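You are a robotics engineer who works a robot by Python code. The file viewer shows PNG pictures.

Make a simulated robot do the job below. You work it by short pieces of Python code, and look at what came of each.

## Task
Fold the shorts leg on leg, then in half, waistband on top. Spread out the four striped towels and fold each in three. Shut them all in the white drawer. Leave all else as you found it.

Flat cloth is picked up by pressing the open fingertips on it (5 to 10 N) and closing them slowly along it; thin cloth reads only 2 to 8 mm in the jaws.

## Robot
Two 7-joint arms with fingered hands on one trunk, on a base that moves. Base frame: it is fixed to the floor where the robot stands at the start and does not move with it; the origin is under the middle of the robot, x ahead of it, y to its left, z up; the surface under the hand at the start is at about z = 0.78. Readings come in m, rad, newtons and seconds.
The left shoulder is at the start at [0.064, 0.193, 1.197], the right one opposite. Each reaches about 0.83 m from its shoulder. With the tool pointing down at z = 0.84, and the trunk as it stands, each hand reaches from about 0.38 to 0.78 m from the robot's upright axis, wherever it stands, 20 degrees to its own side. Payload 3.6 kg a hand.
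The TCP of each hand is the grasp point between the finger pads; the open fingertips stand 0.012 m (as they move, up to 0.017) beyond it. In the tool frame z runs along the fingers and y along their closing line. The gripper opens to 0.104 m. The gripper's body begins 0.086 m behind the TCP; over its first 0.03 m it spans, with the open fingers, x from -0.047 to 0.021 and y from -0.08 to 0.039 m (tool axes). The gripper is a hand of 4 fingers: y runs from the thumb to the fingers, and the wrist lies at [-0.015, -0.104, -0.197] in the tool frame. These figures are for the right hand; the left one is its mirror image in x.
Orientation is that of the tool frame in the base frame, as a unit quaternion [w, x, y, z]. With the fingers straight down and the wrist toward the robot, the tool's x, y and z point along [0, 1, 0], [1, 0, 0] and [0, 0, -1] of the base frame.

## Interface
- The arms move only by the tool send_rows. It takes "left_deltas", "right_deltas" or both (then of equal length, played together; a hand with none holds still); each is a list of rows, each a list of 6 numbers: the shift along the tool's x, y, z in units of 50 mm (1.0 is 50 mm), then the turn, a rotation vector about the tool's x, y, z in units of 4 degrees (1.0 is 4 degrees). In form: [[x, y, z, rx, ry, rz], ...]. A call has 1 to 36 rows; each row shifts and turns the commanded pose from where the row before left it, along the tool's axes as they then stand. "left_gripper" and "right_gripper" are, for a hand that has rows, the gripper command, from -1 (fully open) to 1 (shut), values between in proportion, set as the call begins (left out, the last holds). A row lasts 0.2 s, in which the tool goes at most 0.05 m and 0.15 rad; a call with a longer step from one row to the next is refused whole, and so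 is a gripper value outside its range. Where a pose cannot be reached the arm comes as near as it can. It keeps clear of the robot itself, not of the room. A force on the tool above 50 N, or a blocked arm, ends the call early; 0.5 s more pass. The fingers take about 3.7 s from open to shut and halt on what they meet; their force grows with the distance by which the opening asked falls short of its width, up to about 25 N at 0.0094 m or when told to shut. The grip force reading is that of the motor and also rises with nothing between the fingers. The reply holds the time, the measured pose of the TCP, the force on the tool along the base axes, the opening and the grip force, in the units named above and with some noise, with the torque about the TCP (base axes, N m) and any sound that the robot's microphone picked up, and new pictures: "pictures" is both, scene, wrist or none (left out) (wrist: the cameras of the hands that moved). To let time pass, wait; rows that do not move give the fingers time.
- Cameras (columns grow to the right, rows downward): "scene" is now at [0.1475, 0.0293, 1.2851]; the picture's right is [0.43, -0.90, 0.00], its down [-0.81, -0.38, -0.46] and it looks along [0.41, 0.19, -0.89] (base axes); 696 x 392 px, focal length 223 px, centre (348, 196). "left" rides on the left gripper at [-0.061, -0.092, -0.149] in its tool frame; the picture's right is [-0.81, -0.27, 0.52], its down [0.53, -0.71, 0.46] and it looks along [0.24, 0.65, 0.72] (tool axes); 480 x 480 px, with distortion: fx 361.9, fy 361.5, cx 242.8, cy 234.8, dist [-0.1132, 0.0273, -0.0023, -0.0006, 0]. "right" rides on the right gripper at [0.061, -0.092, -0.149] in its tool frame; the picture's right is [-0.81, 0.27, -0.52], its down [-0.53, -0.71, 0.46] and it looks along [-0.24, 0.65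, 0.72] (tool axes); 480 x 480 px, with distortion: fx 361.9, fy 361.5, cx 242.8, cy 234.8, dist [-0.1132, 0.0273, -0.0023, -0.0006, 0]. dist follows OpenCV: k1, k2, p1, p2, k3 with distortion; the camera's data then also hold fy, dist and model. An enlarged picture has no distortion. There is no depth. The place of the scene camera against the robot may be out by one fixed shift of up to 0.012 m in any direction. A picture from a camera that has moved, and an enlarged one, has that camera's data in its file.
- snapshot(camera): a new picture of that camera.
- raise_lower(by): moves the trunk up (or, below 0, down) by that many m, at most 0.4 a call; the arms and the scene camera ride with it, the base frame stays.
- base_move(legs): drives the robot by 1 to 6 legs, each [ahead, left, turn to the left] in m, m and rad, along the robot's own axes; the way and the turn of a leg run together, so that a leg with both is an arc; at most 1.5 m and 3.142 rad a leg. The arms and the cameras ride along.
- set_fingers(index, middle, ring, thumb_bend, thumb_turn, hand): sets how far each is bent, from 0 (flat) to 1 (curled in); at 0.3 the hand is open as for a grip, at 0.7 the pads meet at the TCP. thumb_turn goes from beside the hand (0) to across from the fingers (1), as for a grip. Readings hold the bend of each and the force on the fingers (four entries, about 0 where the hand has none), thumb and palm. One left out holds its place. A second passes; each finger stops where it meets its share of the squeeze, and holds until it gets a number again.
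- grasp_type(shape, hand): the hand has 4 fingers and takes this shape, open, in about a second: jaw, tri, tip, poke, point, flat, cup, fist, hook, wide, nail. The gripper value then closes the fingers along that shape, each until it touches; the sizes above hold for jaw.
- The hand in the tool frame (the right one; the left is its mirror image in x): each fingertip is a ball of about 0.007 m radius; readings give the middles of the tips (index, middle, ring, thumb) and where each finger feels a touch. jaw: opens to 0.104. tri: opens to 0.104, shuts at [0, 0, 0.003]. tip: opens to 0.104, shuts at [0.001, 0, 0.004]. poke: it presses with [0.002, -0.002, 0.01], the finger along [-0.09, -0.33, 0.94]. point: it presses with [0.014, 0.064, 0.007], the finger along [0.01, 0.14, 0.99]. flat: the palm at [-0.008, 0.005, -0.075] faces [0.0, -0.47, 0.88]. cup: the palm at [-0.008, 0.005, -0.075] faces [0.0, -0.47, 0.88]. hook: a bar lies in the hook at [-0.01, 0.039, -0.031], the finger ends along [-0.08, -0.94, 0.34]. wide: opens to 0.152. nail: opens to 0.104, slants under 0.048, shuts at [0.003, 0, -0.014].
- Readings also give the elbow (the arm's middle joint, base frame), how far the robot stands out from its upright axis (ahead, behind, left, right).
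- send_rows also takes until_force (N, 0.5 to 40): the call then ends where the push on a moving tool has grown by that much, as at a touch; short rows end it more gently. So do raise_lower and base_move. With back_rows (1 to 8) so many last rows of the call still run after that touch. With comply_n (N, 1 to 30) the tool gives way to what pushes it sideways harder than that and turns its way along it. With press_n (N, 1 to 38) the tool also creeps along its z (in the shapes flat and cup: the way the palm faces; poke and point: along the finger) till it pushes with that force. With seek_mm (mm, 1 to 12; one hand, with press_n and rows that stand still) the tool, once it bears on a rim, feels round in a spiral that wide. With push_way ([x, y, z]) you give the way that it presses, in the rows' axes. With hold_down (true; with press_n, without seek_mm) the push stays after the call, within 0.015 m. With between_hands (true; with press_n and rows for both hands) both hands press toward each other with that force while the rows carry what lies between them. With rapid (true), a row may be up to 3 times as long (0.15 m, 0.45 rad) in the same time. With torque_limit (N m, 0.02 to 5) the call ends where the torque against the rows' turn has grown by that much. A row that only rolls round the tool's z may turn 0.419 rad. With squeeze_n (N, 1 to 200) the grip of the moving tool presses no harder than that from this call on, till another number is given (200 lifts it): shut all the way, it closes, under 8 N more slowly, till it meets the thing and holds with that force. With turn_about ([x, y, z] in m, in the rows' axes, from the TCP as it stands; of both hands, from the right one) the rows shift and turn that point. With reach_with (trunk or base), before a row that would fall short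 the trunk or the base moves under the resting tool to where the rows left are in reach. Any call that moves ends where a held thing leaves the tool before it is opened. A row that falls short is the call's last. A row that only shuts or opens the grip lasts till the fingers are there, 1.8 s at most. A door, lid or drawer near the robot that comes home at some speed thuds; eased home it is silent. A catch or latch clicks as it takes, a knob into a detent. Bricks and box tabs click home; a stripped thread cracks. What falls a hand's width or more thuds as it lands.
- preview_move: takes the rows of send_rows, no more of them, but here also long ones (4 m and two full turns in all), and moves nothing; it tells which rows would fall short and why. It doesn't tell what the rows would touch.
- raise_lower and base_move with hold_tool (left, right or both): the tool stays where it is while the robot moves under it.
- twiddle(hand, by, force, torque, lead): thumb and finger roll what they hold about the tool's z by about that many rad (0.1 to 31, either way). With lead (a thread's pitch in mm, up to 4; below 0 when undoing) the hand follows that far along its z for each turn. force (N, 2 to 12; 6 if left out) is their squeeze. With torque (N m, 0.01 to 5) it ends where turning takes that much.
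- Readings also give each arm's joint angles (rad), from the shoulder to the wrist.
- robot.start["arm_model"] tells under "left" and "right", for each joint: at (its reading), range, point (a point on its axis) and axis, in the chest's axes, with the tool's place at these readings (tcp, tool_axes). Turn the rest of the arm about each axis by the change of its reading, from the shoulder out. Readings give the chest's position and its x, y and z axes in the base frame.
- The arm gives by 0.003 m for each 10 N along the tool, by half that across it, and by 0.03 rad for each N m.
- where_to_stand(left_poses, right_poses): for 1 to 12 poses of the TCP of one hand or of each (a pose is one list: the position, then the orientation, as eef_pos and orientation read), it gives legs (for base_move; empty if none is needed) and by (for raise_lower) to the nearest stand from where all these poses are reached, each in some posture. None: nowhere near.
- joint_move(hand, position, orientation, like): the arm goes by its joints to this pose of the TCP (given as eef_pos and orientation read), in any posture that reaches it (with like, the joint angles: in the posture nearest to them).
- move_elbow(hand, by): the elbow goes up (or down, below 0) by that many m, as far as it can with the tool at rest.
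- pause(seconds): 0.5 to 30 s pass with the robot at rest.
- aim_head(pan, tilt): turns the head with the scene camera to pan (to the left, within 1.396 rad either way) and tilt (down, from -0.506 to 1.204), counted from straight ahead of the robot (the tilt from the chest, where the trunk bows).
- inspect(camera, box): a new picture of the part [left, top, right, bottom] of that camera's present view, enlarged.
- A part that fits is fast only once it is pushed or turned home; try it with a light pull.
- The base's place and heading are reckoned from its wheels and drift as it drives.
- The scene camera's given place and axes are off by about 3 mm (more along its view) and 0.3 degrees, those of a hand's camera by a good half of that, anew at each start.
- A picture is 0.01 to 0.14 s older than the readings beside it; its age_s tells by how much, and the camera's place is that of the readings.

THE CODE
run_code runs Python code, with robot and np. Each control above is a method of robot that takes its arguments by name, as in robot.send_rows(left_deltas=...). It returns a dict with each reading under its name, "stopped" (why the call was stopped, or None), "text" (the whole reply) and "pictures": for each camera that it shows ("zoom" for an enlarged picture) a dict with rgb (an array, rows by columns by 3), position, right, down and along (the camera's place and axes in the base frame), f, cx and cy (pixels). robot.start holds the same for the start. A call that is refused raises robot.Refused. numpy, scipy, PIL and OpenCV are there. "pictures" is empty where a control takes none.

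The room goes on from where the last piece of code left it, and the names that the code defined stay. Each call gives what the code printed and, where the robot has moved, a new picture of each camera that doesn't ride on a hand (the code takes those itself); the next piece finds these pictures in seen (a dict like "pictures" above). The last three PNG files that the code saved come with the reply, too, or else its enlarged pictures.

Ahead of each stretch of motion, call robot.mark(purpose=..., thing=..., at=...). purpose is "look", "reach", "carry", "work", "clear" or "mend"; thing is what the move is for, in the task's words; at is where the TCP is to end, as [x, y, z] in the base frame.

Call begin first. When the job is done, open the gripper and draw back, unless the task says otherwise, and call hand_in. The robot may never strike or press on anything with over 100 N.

Request:
begin()

```text
The code runs in /workdir/runs/start0.
time_s: 0.0
left_eef_pos: [0.2979, 0.2967, 0.8246]
left_orientation: [0.001, 0.707, 0.707, 0.001]
left_wrist_force: [0.0, 0.0, 0.0]
left_ft_torque: [0.0, 0.0, 0.0]
left_grip_width: 0.1036
left_gripper_force: 0.1
left_shape: jaw
left_bend: [0.3, 0.3, 0.3, 0.3, 0.97]
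left_finger forces: [0.0, 0.0, 0.0, 0.0, 0.1, 0.0]
left_fingertips: [[-0.006, 0.0583, 0.0029], [0.0113, 0.0589, 0.0032], [0.0277, 0.0603, 0.0003], [0.0008, -0.0592, 0.0012]]
left_joint angles: [-0.227, 0.426, 0.384, 2.491, 0.508, -1.222, 0.131]
left_elbow: [-0.089, 0.332, 0.962]
right_eef_pos: [0.5767, -0.005, 0.864]
right_orientation: [0.0, 0.706, 0.708, 0.0]
right_wrist_force: [0.0, 0.0, 0.0]
right_ft_torque: [0.0, 0.0, 0.0]
right_grip_width: 0.1036
right_gripper_force: 0.1
right_shape: jaw
right_bend: [0.3, 0.3, 0.3, 0.3, 0.97]
right_finger forces: [0.0, 0.0, 0.0, 0.1, 0.0, 0.0]
right_fingertips: [[0.0064, 0.0581, 0.0031], [-0.0104, 0.0597, 0.0044], [-0.0282, 0.0598, -0.0004], [-0.0006, -0.0585, 0.0021]]
right_joint angles: [1.038, 0.014, -0.59, 1.583, -0.019, -1.529, 0.59]
right_elbow: [0.258, -0.181, 0.951]
trunk travel left (down, up): [-0.428, 0.108]
robot x, y, heading: [-0.001, 0.0006, -0.001]
stands out: [0.65, 0.26, 0.4, 0.26]
chest position: [0.0459, -0.0, 1.2054]
chest axes: [[0.9014, 0.0, -0.433], [0.0, 1.0, 0.0], [0.433, 0.0, 0.9014]]
head pan, tilt: [0.44, 1.098]
at 0 s; pictures: scene
```

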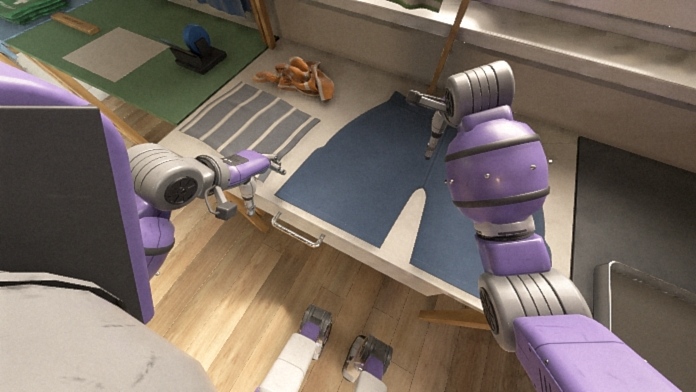

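```python
import numpy as np, cv2, json
from PIL import Image
print(robot.start.keys())
for k,v in robot.start.items():
    if k not in ('pictures','text'): print(k, v)
p=robot.start['pictures']['scene']
print({k:v for k,v in p.items() if k!='rgb'})
def save(name,rgb,s=1):
    im=Image.fromarray(rgb)
    if s!=1: im=im.resize((int(im.width*s),int(im.height*s)),Image.LANCZOS)
    im.save(name)
l=robot.snapshot(camera='left')['pictures']['left']; r=robot.snapshot(camera='right')['pictures']['right']
save('s.png',p['rgb'],2); save('l.png',l['rgb']); save('r.png',r['rgb'])
print([m for m in dir(robot) if not m.startswith('_')])
```

```text
dict_keys(['stopped', 'text', 'time_s', 'left_eef_pos', 'left_orientation', 'left_wrist_force', 'left_ft_torque', 'left_grip_width', 'left_gripper_force', 'left_shape', 'left_bend', 'left_finger forces', 'left_fingertips', 'left_joint angles', 'left_elbow', 'right_eef_pos', 'right_orientation', 'right_wrist_force', 'right_ft_torque', 'right_grip_width', 'right_gripper_force', 'right_shape', 'right_bend', 'right_finger forces', 'right_fingertips', 'right_joint angles', 'right_elbow', 'trunk travel left (down, up)', 'robot x, y, heading', 'stands out', 'chest position', 'chest axes', 'head pan, tilt', 'pictures', 'arm_model'])
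stopped None
time_s 0.0
left_eef_pos [0.2979, 0.2967, 0.8246]
left_orientation [0.001, 0.707, 0.707, 0.001]
left_wrist_force [0.0, 0.0, 0.0]
left_ft_torque [0.0, 0.0, 0.0]
left_grip_width 0.1036
left_gripper_force 0.1
left_shape jaw
left_bend [0.3, 0.3, 0.3, 0.3, 0.97]
left_finger forces [0.0, 0.0, 0.0, 0.0, 0.1, 0.0]
left_fingertips [[-0.006, 0.0583, 0.0029], [0.0113, 0.0589, 0.0032], [0.0277, 0.0603, 0.0003], [0.0008, -0.0592, 0.0012]]
left_joint angles [-0.227, 0.426, 0.384, 2.491, 0.508, -1.222, 0.131]
left_elbow [-0.089, 0.332, 0.962]
right_eef_pos [0.5767, -0.005, 0.864]
right_orientation [0.0, 0.706, 0.708, 0.0]
right_wrist_force [0.0, 0.0, 0.0]
right_ft_torque [0.0, 0.0, 0.0]
right_grip_width 0.1036
right_gripper_force 0.1
right_shape jaw
right_bend [0.3, 0.3, 0.3, 0.3, 0.97]
right_finger forces [0.0, 0.0, 0.0, 0.1, 0.0, 0.0]
right_fingertips [[0.0064, 0.0581, 0.0031], [-0.0104, 0.0597, 0.0044], [-0.0282, 0.0598, -0.0004], [-0.0006, -0.0585, 0.0021]]
right_joint angles [1.038, 0.014, -0.59, 1.583, -0.019, -1.529, 0.59]
right_elbow [0.258, -0.181, 0.951]
trunk travel left (down, up) [-0.428, 0.108]
robot x, y, heading [-0.001, 0.0006, -0.001]
stands out [0.65, 0.26, 0.4, 0.26]
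chest position [0.0459, -0.0, 1.2054]
chest axes [[0.9014, 0.0, -0.433], [0.0, 1.0, 0.0], [0.433, 0.0, 0.9014]]
head pan, tilt [0.44, 1.098]
arm_model {'left': {'at': [-0.22637, 0.42621, 0.38432, 2.49128, 0.50841, -1.22103, 0.1309], 'range': [[-1.15192, 2.96706], [-0.40143, 2.56563], [-2.56563, 2.56563], [0.03491, 2.51327], [-2.86234, 2.86234], [-2.00713, 2.00713], [-3.00197, 3.00197]], 'point': [[0.02, 0.1246, 0.0], [0.02, 0.1926, 0.0], [0.0009, 0.2313, -0.083], [-0.0164, 0.3316, -0.2785], [0.0691, 0.3355, -0.2336], [0.2122, 0.3115, -0.102], [0.2611, 0.3116, -0.1272]], 'axis': [[0.0, -1.0, 0.0], [0.9745, 0.0, -0.2245], [0.2044, -0.4135, 0.8873], [0.2794, -0.8441, -0.4577], [-0.7306, 0.1224, -0.6717], [-0.0592, -0.9914, -0.1163], [-0.8894, -0.0005, 0.4572]], 'slides': [False, False, False, False, False, False, False], 'tcp': [0.392, 0.2967, -0.2342], 'tool_axes': [[-0.0005, 1.0, 0.0002], [0.9004, 0.0004, 0.4351], [0.4351, 0.0004, -0.9004]]}, 'right': {'at': [1.03777, 0.01326, -0.59079, 1.58354, -0.01937, -1.52821, 0.59027], 'range': [[-1.15192, 2.96706], [-0.40143, 2.56563], [-2.56563, 2.56563], [0.03491, 2.51327], [-2.86234, 2.86234], [-2.00713, 2.00713], [-3.00197, 3.00197]], 'point': [[0.02, -0.1246, 0.0], [0.02, -0.1926, 0.0], [0.1006, -0.1939, -0.0476], [0.3012, -0.1805, -0.1378], [0.3649, -0.1294, -0.0862], [0.4467, -0.0203, 0.0544], [0.4955, -0.0202, 0.0292]], 'axis': [[0.0, -1.0, 0.0], [-0.5081, 0.0, -0.8613], [0.8612, -0.0133, -0.5081], [0.2735, -0.8305, 0.4853], [0.4174, 0.557, 0.718], [0.2566, -0.8302, 0.4949], [0.8887, 0.0014, -0.4585]], 'slides': [False, False, False, False, False, False, False], 'tcp': [0.6263, -0.005, -0.078], 'tool_axes': [[-0.0017, 1.0, -0.0003], [0.901, 0.0017, 0.4338], [0.4338, 0.0004, -0.901]]}}
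{'position': array([0.1475, 0.0293, 1.2851]), 'right': array([ 0.4261, -0.9047,  0.    ]), 'down': array([-0.8056, -0.3794, -0.455 ]), 'along': array([ 0.4116,  0.1939, -0.8905]), 'f': 222.7, 'cx': 348.0, 'cy': 196.0, 'age_s': 0.041}
['Refused', 'start']
at 0 s; pictures: s.png, l.png, r.png
```

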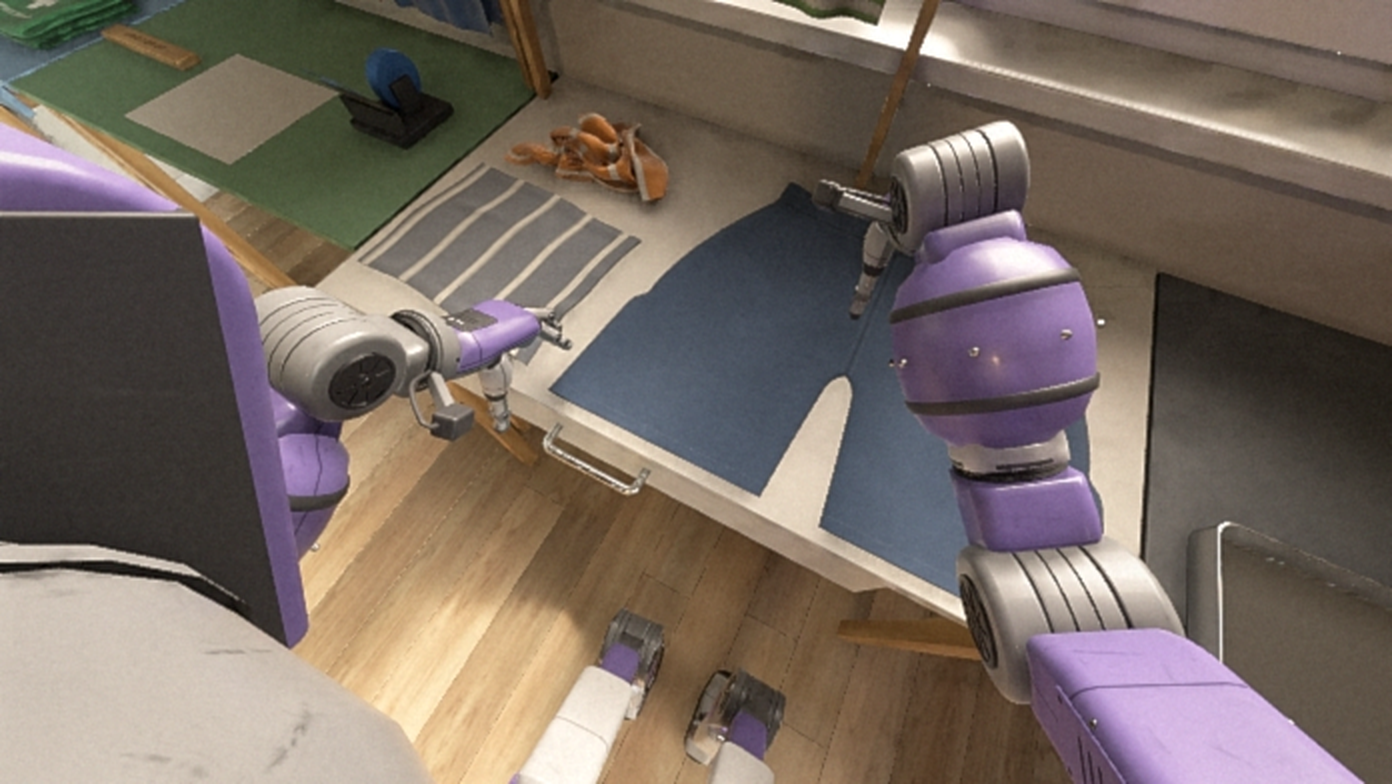

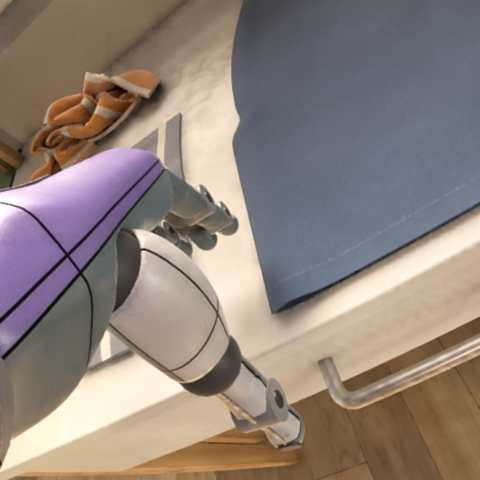

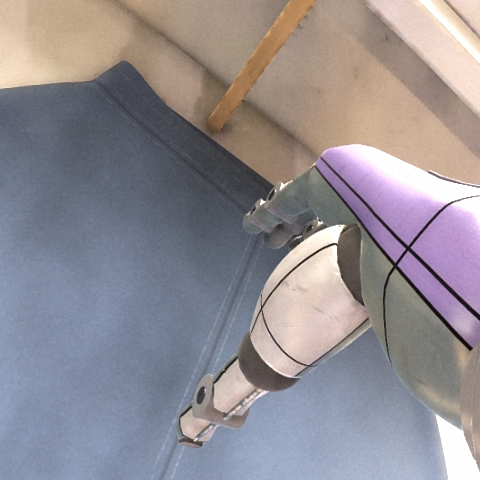

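```python
robot.mark(purpose='look',thing='towels and white drawer',at=[0.5767,-0.005,0.864])
P={}
for nm,(pa,ti) in dict(a=(0.9,0.55),b=(0.0,0.35),c=(-0.8,0.7)).items():
    r=robot.aim_head(pan=pa,tilt=ti)
    P[nm]=r['pictures']['scene']; save(nm+'.png',P[nm]['rgb'],2)
    print({k:v for k,v in P[nm].items() if k!='rgb'})
```

```text
{'position': array([0.1474, 0.0785, 1.3326]), 'right': array([ 0.7844, -0.6202,  0.    ]), 'down': array([-0.3235, -0.4091, -0.8532]), 'along': array([ 0.5292,  0.6693, -0.5216]), 'f': 222.7, 'cx': 348.0, 'cy': 196.0, 'age_s': 0.046}
{'position': array([ 0.1897, -0.    ,  1.3528]), 'right': array([-3.e-04, -1.e+00,  0.e+00]), 'down': array([-3.452e-01,  1.000e-04, -9.385e-01]), 'along': array([ 9.385e-01, -3.000e-04, -3.452e-01]), 'f': 222.7, 'cx': 348.0, 'cy': 196.0, 'age_s': 0.048}
{'position': array([ 0.151 , -0.0674,  1.3179]), 'right': array([-0.7163, -0.6977,  0.    ]), 'down': array([-0.4497,  0.4617, -0.7646]), 'along': array([ 0.5335, -0.5477, -0.6445]), 'f': 222.7, 'cx': 348.0, 'cy': 196.0, 'age_s': 0.047}
at 4 s; pictures: scene, a.png, b.png, c.png
```

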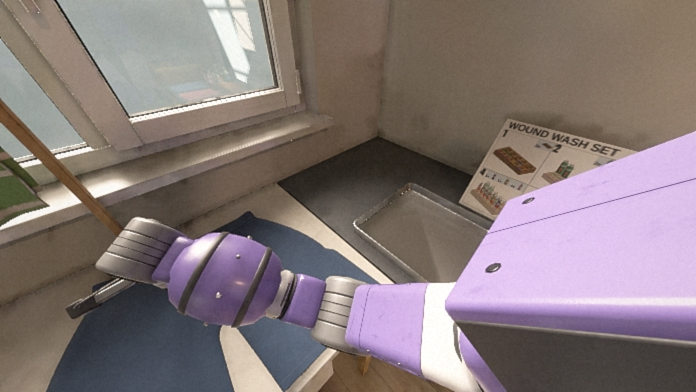

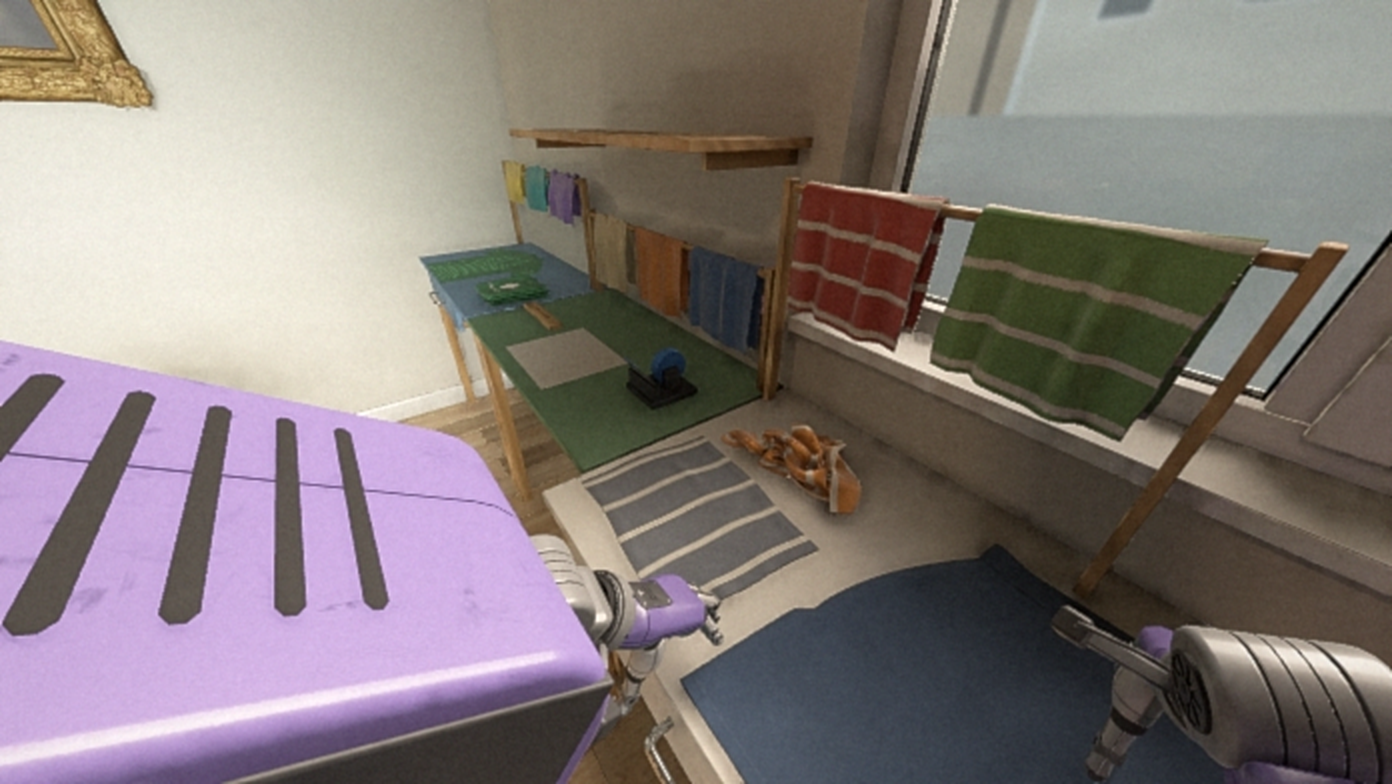

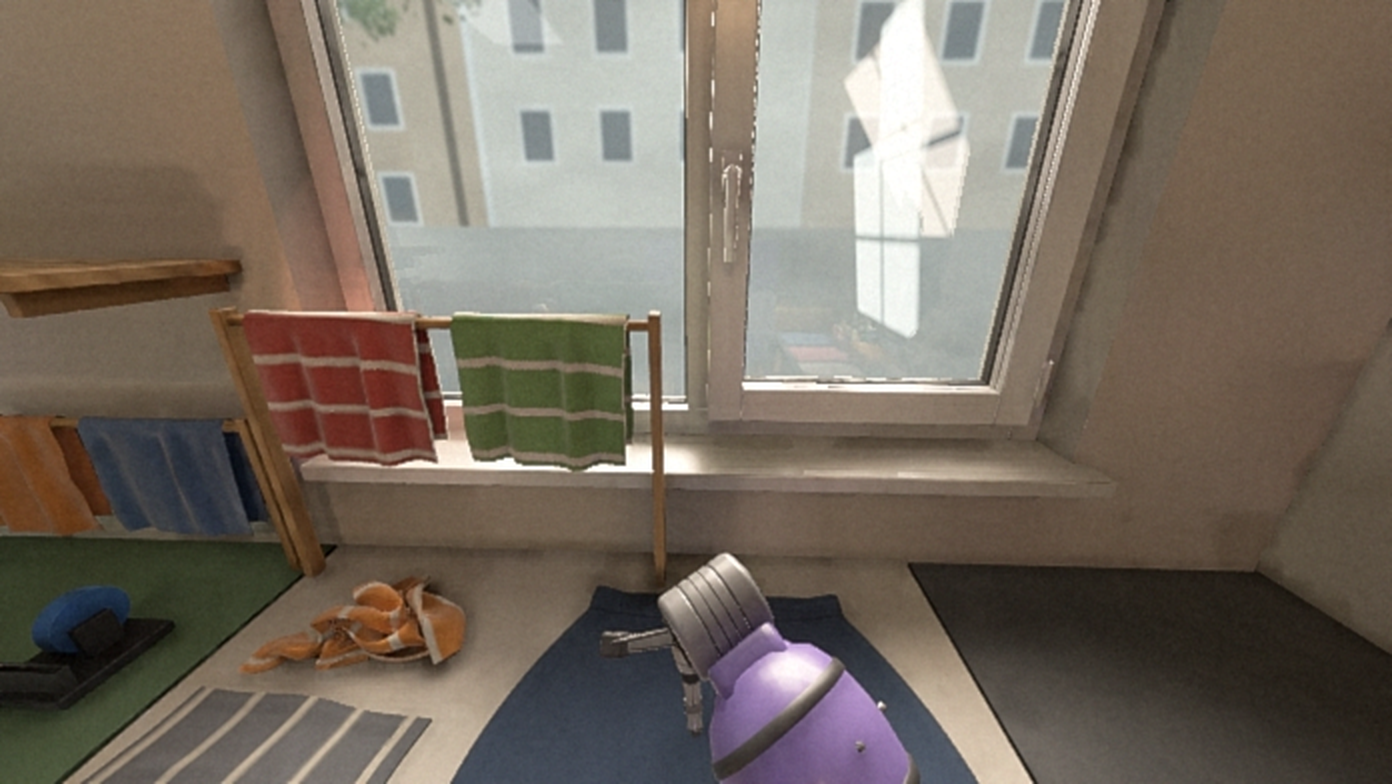

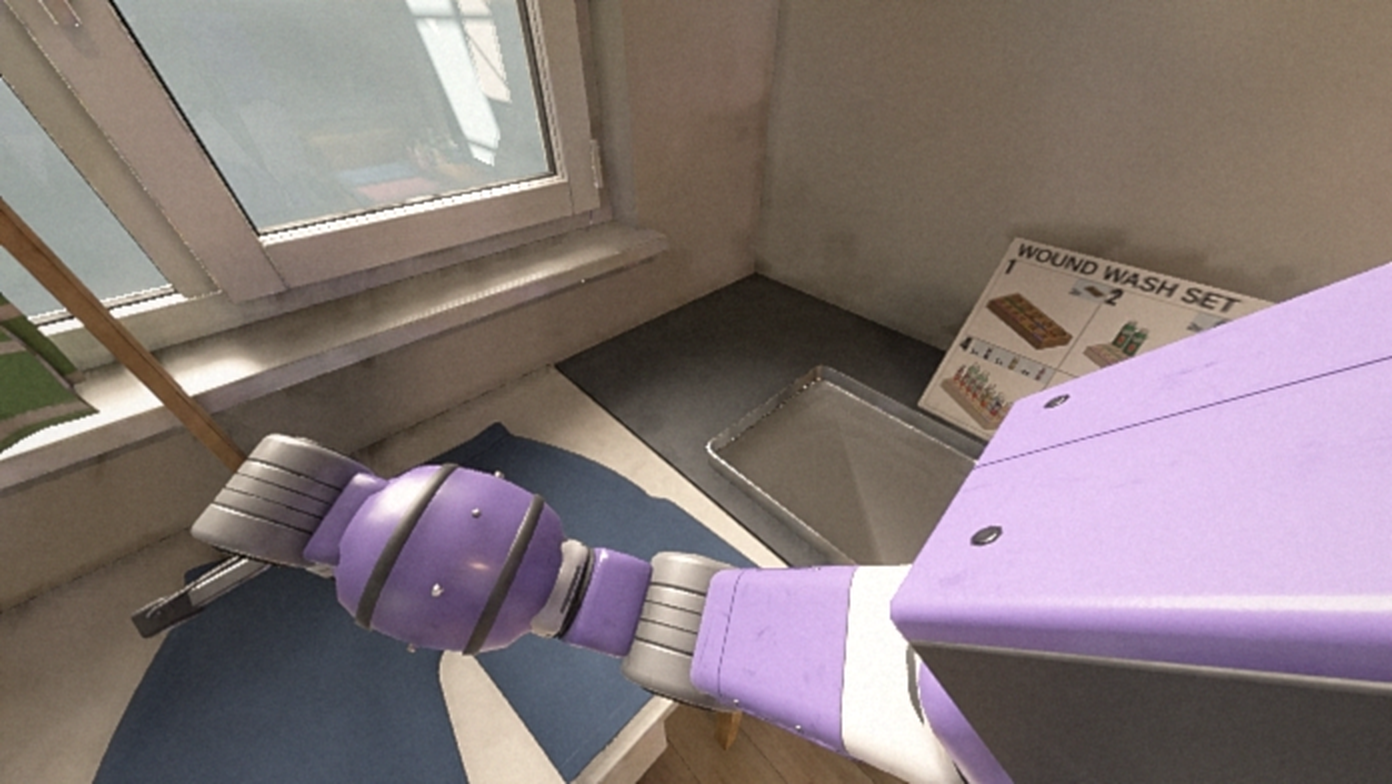

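```python
from scipy.spatial.transform import Rotation as Rot
def proj(p,X):
    X=np.atleast_2d(np.asarray(X,float)); d=X-np.array(p['position'])
    z=d@np.array(p['along']); x=(d@np.array(p['right']))/z; y=(d@np.array(p['down']))/z
    fy=p.get('fy',p['f'])
    if p.get('dist') is not None:
        k1,k2,p1,p2,k3=p['dist']; r2=x*x+y*y; c=1+k1*r2+k2*r2*r2+k3*r2**3
        x,y=x*c+2*p1*x*y+p2*(r2+2*x*x), y*c+p1*(r2+2*y*y)+2*p2*x*y
    u=p['cx']+p['f']*x; v=p['cy']+fy*y
    u=np.where(z>0.01,u,-1e4)
    return np.stack([u,v],-1)
def ray(p,u,v):
    fy=p.get('fy',p['f']); x=(u-p['cx'])/p['f']; y=(v-p['cy'])/fy
    if p.get('dist') is not None:
        K=np.array([[p['f'],0,p['cx']],[0,fy,p['cy']],[0,0,1.]])
        x,y=cv2.undistortPoints(np.array([[[u,v]]],float),K,np.array(p['dist'],float))[0,0]
    d=np.array(p['along'])+x*np.array(p['right'])+y*np.array(p['down'])
    return np.array(p['position']),d/np.linalg.norm(d)
def bp(p,u,v,z=0.78):
    o,d=ray(p,u,v); return o+d*(z-o[2])/d[2]
def tri(obs):
    A=np.zeros((3,3));b=np.zeros(3); rs=[]
    for p,u,v in obs:
        o,d=ray(p,u,v); M=np.eye(3)-np.outer(d,d); A+=M;b+=M@o; rs.append((o,M))
    X=np.linalg.solve(A,b); return X,[round(float(np.linalg.norm(M@(X-o))),4) for o,M in rs]
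def top(p,name,x0=0.15,x1=0.95,y0=-0.55,y1=0.85,z=0.78,s=1000,grid=0.05,marks=(),gain=1.0):
    W=int(round((y1-y0)*s));H=int(round((x1-x0)*s))
    ys=y1-(np.arange(W)+.5)/s; xs=x1-(np.arange(H)+.5)/s
    Y,X=np.meshgrid(ys,xs); uv=proj(p,np.stack([X.ravel(),Y.ravel(),np.full(X.size,z)],1))
    im=cv2.remap(p['rgb'],uv[:,0].reshape(H,W).astype(np.float32),uv[:,1].reshape(H,W).astype(np.float32),cv2.INTER_CUBIC)
    im=np.clip(im.astype(float)*gain,0,255).astype(np.uint8)
    raw=im.copy()
    if grid:
        ov=im.copy()
        for x in np.arange(np.ceil(x0/grid-1e-6)*grid,x1,grid):
            r=int((x1-x)*s); cv2.line(ov,(0,r),(W,r),(255,255,0),1)
        for y in np.arange(np.ceil(y0/grid-1e-6)*grid,y1,grid):
            c=int((y1-y)*s); cv2.line(ov,(c,0),(c,H),(255,255,0),1)
        im=cv2.addWeighted(im,0.78,ov,0.22,0)
        for x in np.arange(np.ceil(x0/grid-1e-6)*grid,x1,grid):
            cv2.putText(im,'%.2f'%x,(2,int((x1-x)*s)-2),cv2.FONT_HERSHEY_SIMPLEX,0.4,(0,255,255),1)
        for y in np.arange(np.ceil(y0/grid-1e-6)*grid,y1,grid):
            cv2.putText(im,'%.2f'%y,(int((y1-y)*s)-14,12),cv2.FONT_HERSHEY_SIMPLEX,0.4,(0,255,255),1)
    for m in marks:
        cv2.circle(im,(int((y1-m[1])*s),int((x1-m[0])*s)),4,(255,0,0),-1)
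    if name: Image.fromarray(im).save(name)
    return raw
r=robot.aim_head(pan=0.2,tilt=1.0); p=r['pictures']['scene']; P['d']=p
top(p,'t.png')
top(P['a'],'t2.png')
top(P['c'],'t3.png')
```

```text
at 6 s; pictures: scene, t.png, t2.png, t3.png
```

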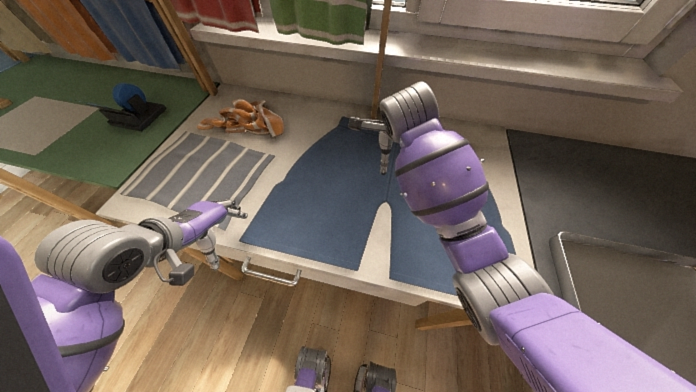

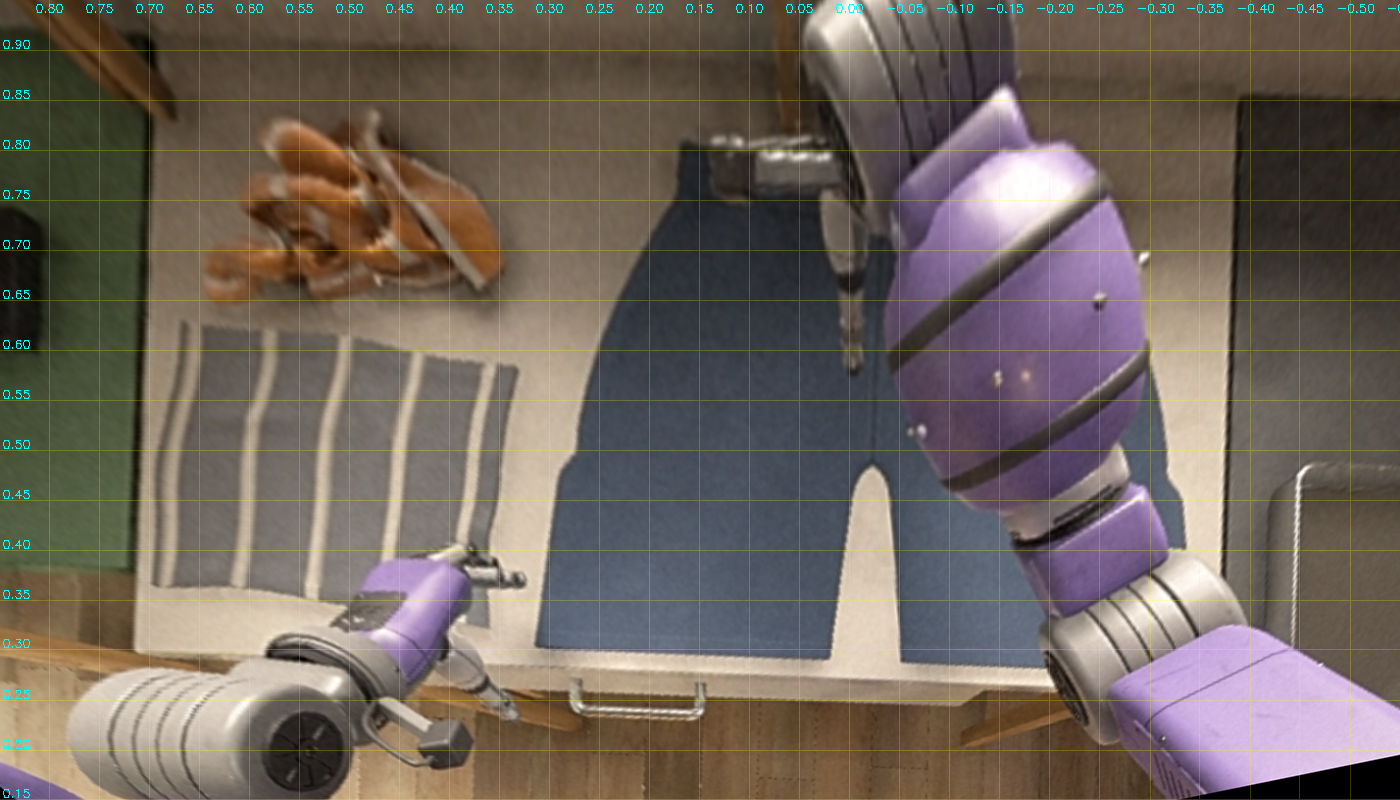

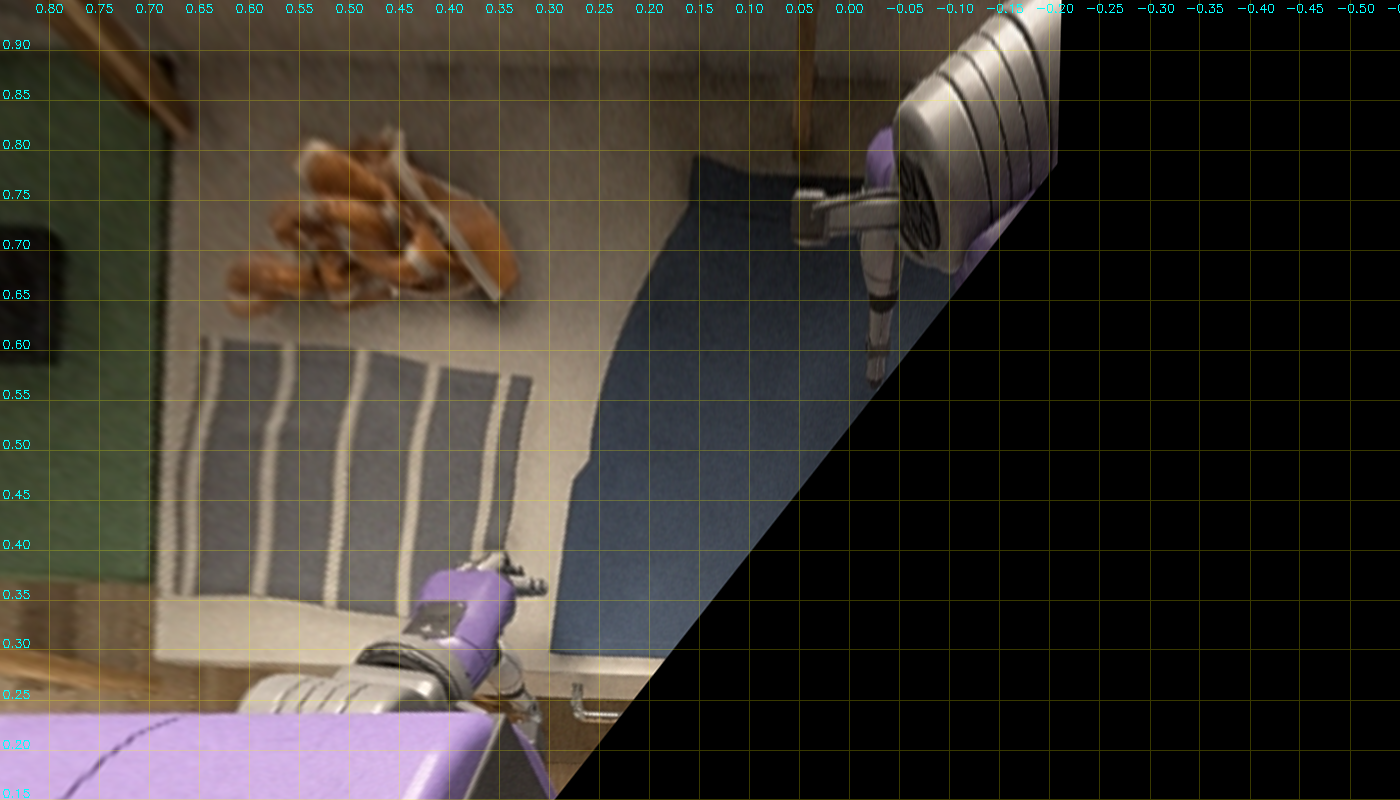

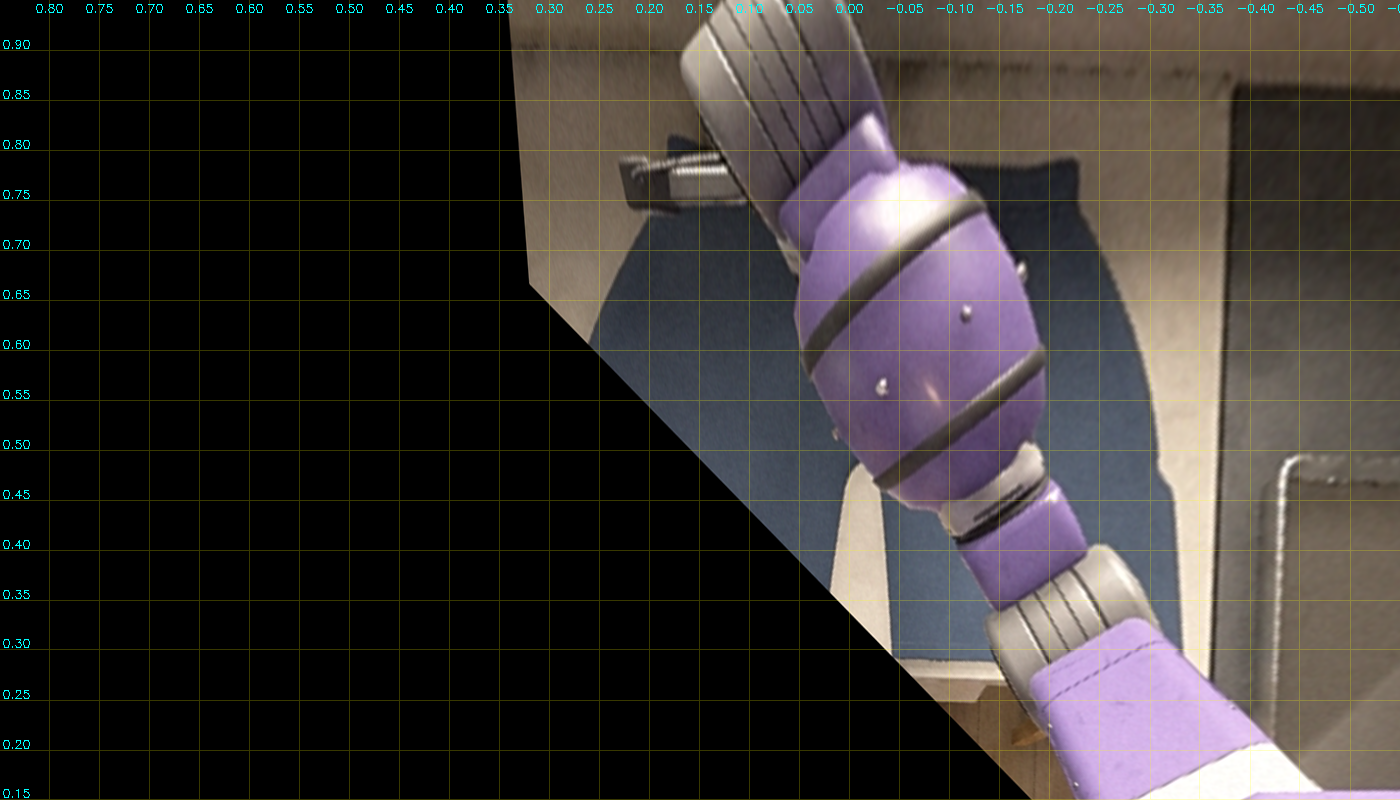

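```python
P['s']=robot.start['pictures']['scene']
L=robot.snapshot(camera='left')['pictures']['left']; R=robot.snapshot(camera='right')['pictures']['right']
print({k:v for k,v in L.items() if k!='rgb'})
print(tri([(L,272,313),(P['s'],551/2,390/2)]))
print(tri([(L,272,313),(P['a'],681/2,681/2)]))
print(tri([(L,272,313),(P['d'],239,241)]))
print(tri([(R,124,61),(P['s'],792/2,182/2)]))
print(tri([(R,124,61),(P['a'],998/2,544/2)]))
print(tri([(R,124,61),(P['b'],597/2,586/2)]))
print(tri([(P['s'],551/2,390/2),(P['a'],681/2,681/2),(P['d'],239,241)]))
z=robot.inspect(camera='scene',box=[190,190,470,340])['pictures']['zoom']; save('z1.png',z['rgb']); print(z['rgb'].shape,{k:v for k,v in z.items() if k!='rgb'})
z2=robot.inspect(camera='scene',box=[100,60,320,230])['pictures']['zoom']; save('z2.png',z2['rgb'])
z3=robot.inspect(camera='scene',box=[0,0,260,130])['pictures']['zoom']; save('z3.png',z3['rgb'])
```

```text
{'position': array([0.2066, 0.2342, 0.9733]), 'right': array([-0.2744, -0.8098, -0.5186]), 'down': array([-0.712 ,  0.5335, -0.4565]), 'along': array([ 0.6464,  0.2439, -0.723 ]), 'f': 361.9, 'cx': 242.8, 'cy': 234.8, 'fy': 361.5, 'dist': array([-0.1132,  0.0273, -0.0023, -0.0006,  0.    ]), 'model': 'radial', 'age_s': 0.042}
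(array([0.29401306, 0.28923052, 0.81298729]), [0.0006, 0.0006])
(array([0.28694192, 0.28255517, 0.8231695 ]), [0.0027, 0.0027])
(array([0.28949444, 0.28664365, 0.82279988]), [0.0015, 0.0015])
(array([0.80696481, 0.16265671, 0.77745497]), [0.0024, 0.0024])
(array([0.76225499, 0.14895645, 0.80734825]), [0.0003, 0.0003])
(array([0.78023765, 0.16056447, 0.79141666]), [0.0058, 0.0058])
(array([0.27823199, 0.26424335, 0.86168954]), [0.0017, 0.0025, 0.0017])
(392, 696, 3) {'position': array([0.1599, 0.0151, 1.2921]), 'right': array([ 0.1987, -0.9801,  0.    ]), 'down': array([-0.8252, -0.1673, -0.5395]), 'along': array([ 0.5288,  0.1072, -0.842 ]), 'f': 553.5, 'cx': 392.7, 'cy': 24.5, 'age_s': 0.053}
at 6 s; pictures: z1.png, z2.png, z3.png
```

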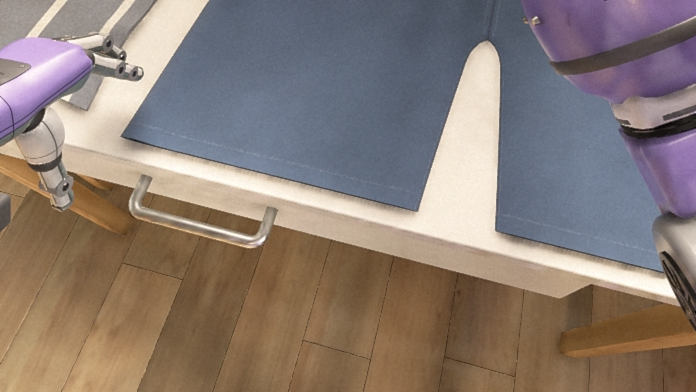

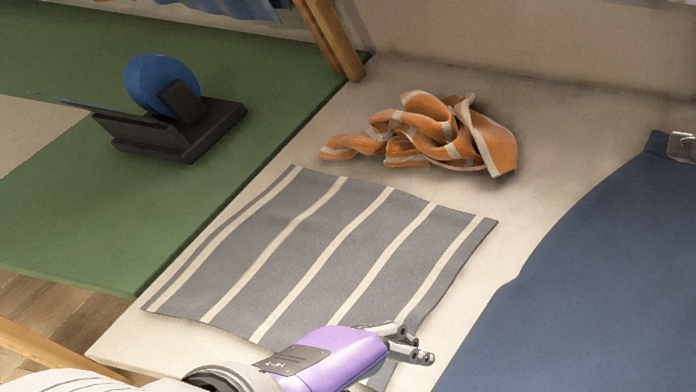

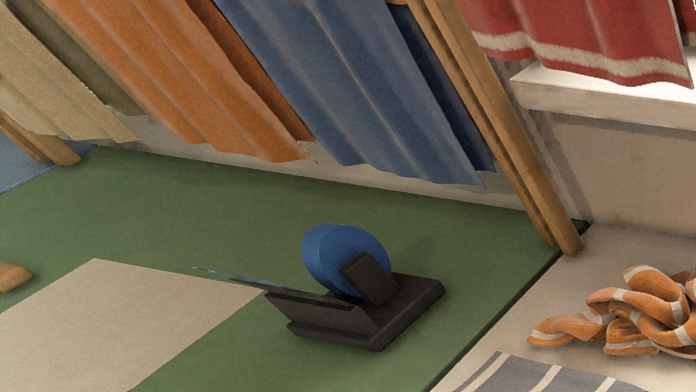

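```python
def crop(p,u,v,h=14,s=10):
    u0=int(round(u))-h;v0=int(round(v))-h
    im=np.pad(p['rgb'],((60,60),(60,60),(0,0)))[v0+60:v0+60+2*h+1,u0+60:u0+60+2*h+1]
    im=cv2.resize(im,None,fx=s,fy=s,interpolation=cv2.INTER_CUBIC)
    im=np.clip((im.astype(float)-im.min())*255/(im.max()-im.min()+1),0,255).astype(np.uint8)
    c=(int((u-u0+.5)*s),int((v-v0+.5)*s)); cv2.drawMarker(im,c,(255,0,0),cv2.MARKER_CROSS,9,1)
    return im
def T2(c,r): return np.array([0.95-r/1000,0.85-c/1000,0.78])
feat={'hemLo':{'d':(536,646),'a':(551,653)},'hemLi':{'d':(830,658)},'hemRi':{'d':(901,661),'c':(892,659)},'crotch':{'d':(872,465),'c':(864,462)},
'wL':{'d':(680,142),'a':(693,155),'c':(668,135)},'wR':{'c':(1078,158)},'gFR':{'d':(518,367),'a':(533,378)},'gFL':{'d':(181,321),'a':(201,336)},'tNL':{'d':(135,650),'a':(155,660)},'blk':{'d':(1240,95),'c':(1233,86)}}
obs={k:{v:tuple(proj(P[v],T2(*cr))[0]) for v,cr in d.items()} for k,d in feat.items()}
P['L']=L;P['R']=R
obs['hemLo'].update(L=(272,313.5),s=(275.2,194.6)); obs['wL'].update(R=(124.5,60.5),s=(395.7,90.7),b=(298.3,292.8))
obs['hemLi'].update(s=(380,247.5)); obs['hemRi'].update(s=(410,262.5)); obs['crotch'].update(s=(421.5,187.5))
obs['wR'].update(b=(417.3,297)); obs['gFR'].update(s=(320,119.5),b=(215.5,358.5),L=(182,113)); obs['gFL'].update(s=(241,81.5),b=(102,343)); obs['blk'].update(s=(578.5,136),b=(454,281))
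obs['notch']=dict(L=(240,119),s=(324,146.5),a=(407.5,304),d=tuple(proj(P['d'],T2(577,453))[0]))
tiles=[]
for k,d in obs.items():
    for v,uv in d.items():
        im=crop(P[v],*uv,h=9,s=8); cv2.putText(im,k+' '+v,(2,12),0,0.45,(0,255,0),1); tiles.append(im)
while len(tiles)%9: tiles.append(np.zeros_like(tiles[0]))
save('tiles.png',np.vstack([np.hstack(tiles[i:i+9]) for i in range(0,len(tiles),9)]))
from scipy.optimize import least_squares
def fixcam(p,q):
    p=dict(p); M=np.stack([p['right'],p['down'],p['along']],1)
    p['position']=np.array(p['position'])+M@q[:3]+q[6:9]
    M2=M@Rot.from_rotvec(q[3:6]).as_matrix(); p['right'],p['down'],p['along']=M2.T
    return p
keys=list(obs)
def res(x):
    q=x[:9];zt=x[9];X=x[10:].reshape(-1,3);r=[]
    for k,Xi in zip(keys,X):
        for v,uv in obs[k].items():
            pp=P[v] if v in 'LR' else fixcam(P[v],q)
            r+=list((proj(pp,Xi)[0]-uv)/(1.5 if v in 'LR' else 0.6))
        r.append((Xi[2]-zt-(0 if k in('tNL','blk') else 0.004))/0.003)
    r+=list(q[:3]/0.01)+list(q[3:6]/0.005)+list(q[6:9]/0.007)
    return np.array(r)
x0=np.r_[np.zeros(9),0.78,np.concatenate([bp(P[list(obs[k])[0]],*obs[k][list(obs[k])[0]]) for k in keys])]
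s=least_squares(res,x0,loss='soft_l1'); print(np.round(s.x[:10],4),s.cost,len(s.fun))
for k,X in zip(keys,s.x[10:].reshape(-1,3)): print(k,np.round(X,4))
Q=s.x[:9]
```

```text
code5:6: RuntimeWarning: overflow encountered in scalar add
  im=np.clip((im.astype(float)-im.min())*255/(im.max()-im.min()+1),0,255).astype(np.uint8)
code5:6: RuntimeWarning: divide by zero encountered in divide
  im=np.clip((im.astype(float)-im.min())*255/(im.max()-im.min()+1),0,255).astype(np.uint8)
code5:6: RuntimeWarning: invalid value encountered in divide
  im=np.clip((im.astype(float)-im.min())*255/(im.max()-im.min()+1),0,255).astype(np.uint8)
code5:6: RuntimeWarning: invalid value encountered in cast
  im=np.clip((im.astype(float)-im.min())*255/(im.max()-im.min()+1),0,255).astype(np.uint8)
[ 0.0019  0.0023  0.0125  0.0016  0.0087 -0.0012  0.0031  0.0018 -0.0024
  0.7808] 15.911212039501908 98
hemLo [0.3086 0.2984 0.7844]
hemLi [0.2969 0.016  0.7849]
hemRi [ 0.2928 -0.0521  0.7857]
crotch [ 0.4835 -0.0251  0.7838]
wL [0.7918 0.1582 0.787 ]
wR [ 0.7728 -0.2338  0.785 ]
gFR [0.5777 0.3154 0.7849]
gFL [0.6208 0.6359 0.7839]
tNL [0.3064 0.6856 0.7805]
blk [ 0.8491 -0.3882  0.7807]
notch [0.4953 0.2591 0.7849]
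at 6 s; pictures: tiles.png
```

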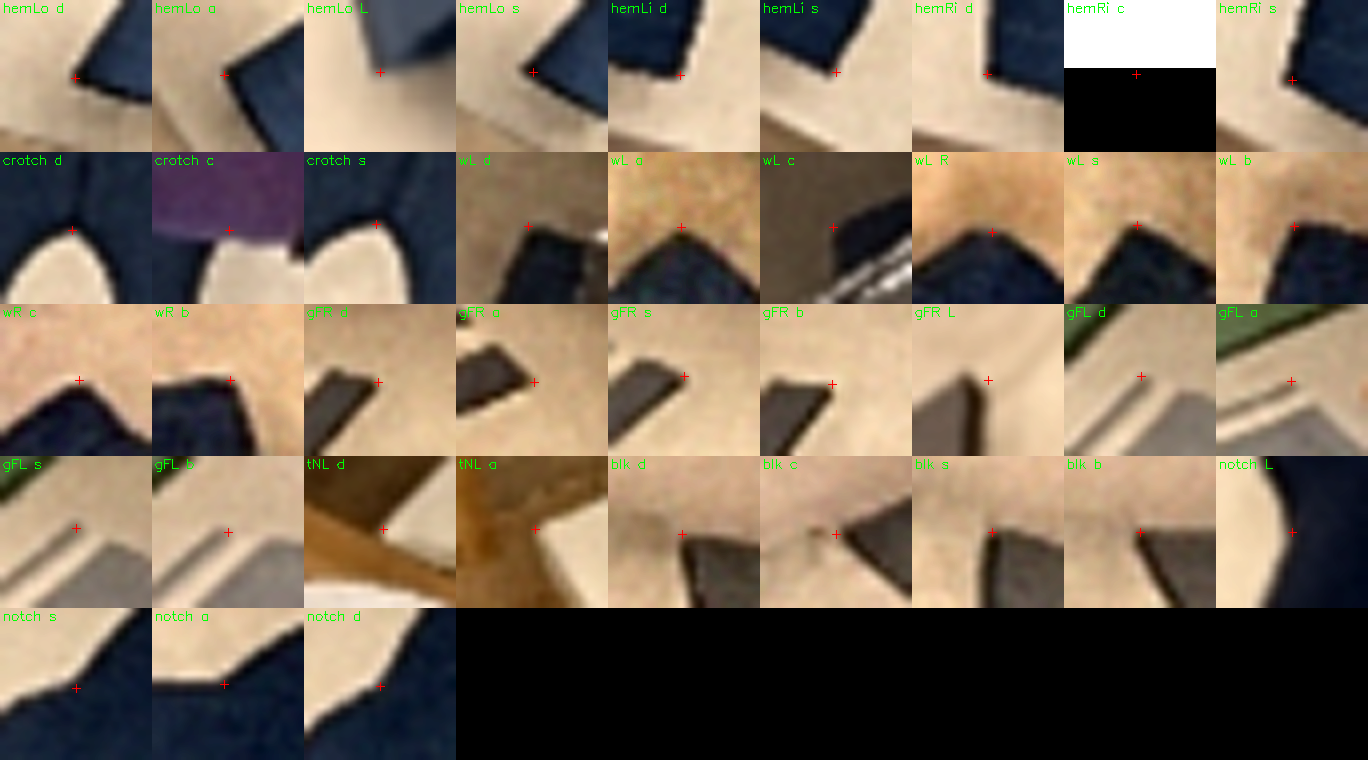

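```python
def C(p): return fixcam(p,Q) if p.get('dist') is None else p
F={k:(C(v) if k not in 'LR' else v) for k,v in P.items()}
ZT=0.781
def bpx(p,u,v,x):
    o,d=ray(p,u,v); return o+d*(x-o[0])/d[0]
np.set_printoptions(precision=4,suppress=True,linewidth=160)
print('post base R',bp(F['R'],213,132,ZT),bp(F['a'],1084/2,597/2,ZT),bp(F['b'],660/2,584/2,ZT))
print('post base L',bp(F['a'],768/2,398/2,ZT),bp(F['b'],314/2,575/2,ZT))
print('post top R',tri([(F['a'],1331/2,245/2),(F['b'],654/2,312/2)]),bpx(F['b'],654/2,312/2,0.805))
print('post top L',tri([(F['a'],793/2,179/2),(F['b'],222/2,308/2)]),bpx(F['b'],222/2,308/2,0.83))
print('green front BR',tri([(F['a'],1122/2,438/2),(F['b'],626/2,464/2),(F['d'],364,43)]))
print('green front BL',tri([(F['a'],931/2,362/2),(F['b'],468/2,460/2),(F['d'],277,30)]))
print('red front BR',tri([(F['a'],895/2,349/2),(F['b'],437/2,461/2),(F['d'],257,30)]))
print('sill R',tri([(F['b'],1114/2,482/2),(F['c'],667/2,236/2),(F['d'],683,83)]))
print('sill L',tri([(F['b'],301/2,466/2),(F['a'],788/2,315/2),(F['d'],187,32)]))
print('handle L attach',tri([(F['L'],325,361),(F['s'],559/2,425/2),(F['d'],247,261)]))
print('handle L corner',tri([(F['L'],347,400),(F['s'],547/2,445/2),(F['d'],244,272)]))
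print('wheels',bp(F['d'],314,350,0.08),bp(F['d'],376,365,0.08))
am=robot.start['arm_model']
def fk(side,q):
    m=am[side]; Rm=np.eye(3); t=np.zeros(3); pts=[];axs=[]
    for i in range(7):
        a=np.array(m['axis'][i]);a=a/np.linalg.norm(a); p0=np.array(m['point'][i])
        pts.append(Rm@p0+t); axs.append(Rm@a)
        Ri=Rot.from_rotvec(a*(q[i]-m['at'][i])).as_matrix()
        t=t+Rm@(p0-Ri@p0); Rm=Rm@Ri
    return Rm@np.array(m['tcp'])+t, Rm@np.array(m['tool_axes']).T, np.array(pts), np.array(axs)
for sd in('left','right'):
    p_,R_,pts,ax=fk(sd,np.zeros(7)); print(sd,p_,R_,pts,ax,sep='\n')
S0=robot.start
Rc=np.array(S0['chest axes']).T; pc=np.array(S0['chest position'])
print(Rc@np.array(am['left']['tcp'])+pc, Rc@np.array(am['left']['tool_axes']).T, Rc@np.array(am['left']['tool_axes']))
print(np.array(am['left']['point'])@Rc.T+pc)
top(F['d'],'t.png',z=ZT+0.003)
```

```text
post base R [0.7873 0.0492 0.781 ] [0.7936 0.0458 0.781 ] [0.7987 0.0535 0.781 ]
post base L [0.8284 0.6549 0.781 ] [0.8216 0.6512 0.781 ]
post top R (array([0.8171, 0.0521, 1.2358]), [0.0007, 0.0007]) [0.805  0.0512 1.2386]
post top L (array([0.8297, 0.6521, 1.2368]), [0.0015, 0.0015]) [0.83   0.6528 1.2382]
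green front BR (array([0.7938, 0.0981, 1.0139]), [0.001, 0.0009, 0.001])
green front BL (array([0.7571, 0.3101, 1.0388]), [0.001, 0.0024, 0.0021])
red front BR (array([0.7946, 0.3815, 1.0185]), [0.0006, 0.0019, 0.0016])
sill R (array([ 0.7661, -0.6177,  1.0014]), [0.0026, 0.0093, 0.011])
sill L (array([0.8689, 0.6619, 0.9669]), [0.0039, 0.0041, 0.0067])
handle L attach (array([0.2881, 0.2954, 0.7136]), [0.0037, 0.0033, 0.0058])
handle L corner (array([0.2606, 0.2966, 0.703 ]), [0.002, 0.0016, 0.0036])
wheels [0.1013 0.1463 0.08  ] [ 0.1019 -0.1297  0.08  ]
left
[-0.0153  0.1777 -0.8204]
[[-0.0001  0.7986 -0.6019]
 [ 1.      0.0001 -0.    ]
 [ 0.     -0.6019 -0.7986]]
[[ 0.02    0.1246  0.    ]
 [ 0.02    0.1926  0.    ]
 [ 0.02    0.1926 -0.0935]
 [ 0.0492  0.1927 -0.312 ]
 [ 0.02    0.1926 -0.4042]
 [ 0.0201  0.1926 -0.6001]
 [ 0.02    0.1927 -0.6551]]
[[ 0.     -1.      0.    ]
 [ 1.      0.     -0.0001]
 [ 0.     -0.0001  1.    ]
 [ 0.0001 -1.     -0.    ]
 [-0.     -0.      1.    ]
 [ 0.     -1.     -0.    ]
 [ 0.      0.      1.    ]]
right
[-0.0153 -0.1776 -0.8203]
[[ 0.      0.7986 -0.6018]
 [ 1.     -0.     -0.0001]
 [-0.     -0.6019 -0.7986]]
[[ 0.02   -0.1246  0.    ]
 [ 0.02   -0.1926  0.    ]
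 [ 0.02   -0.1927 -0.0936]
 [ 0.0492 -0.1926 -0.312 ]
 [ 0.02   -0.1927 -0.4041]
 [ 0.02   -0.1927 -0.6   ]
 [ 0.02   -0.1926 -0.6549]]
[[ 0.     -1.      0.    ]
 [-1.      0.     -0.    ]
 [-0.     -0.     -1.    ]
 [-0.0001 -1.      0.    ]
 [ 0.     -0.0001 -1.    ]
 [-0.     -1.      0.    ]
 [-0.      0.     -1.    ]]
[0.2978 0.2967 0.8246] [[-0.0004  1.      0.0023]
 [ 1.      0.0004  0.0004]
 [ 0.0004  0.0023 -1.    ]] [[ 0.1879  0.9016 -0.3897]
 [ 0.9004  0.0004  0.4351]
 [ 0.3924 -0.4326 -0.8117]]
[[ 0.0639  0.1246  1.1967]
 [ 0.0639  0.1926  1.1967]
 [ 0.0108  0.2313  1.1302]
 [-0.0895  0.3316  0.9615]
 [ 0.007   0.3355  0.9649]
 [ 0.193   0.3115  1.0216]
 [ 0.2262  0.3116  0.9777]]
at 6 s; pictures: t.png
```

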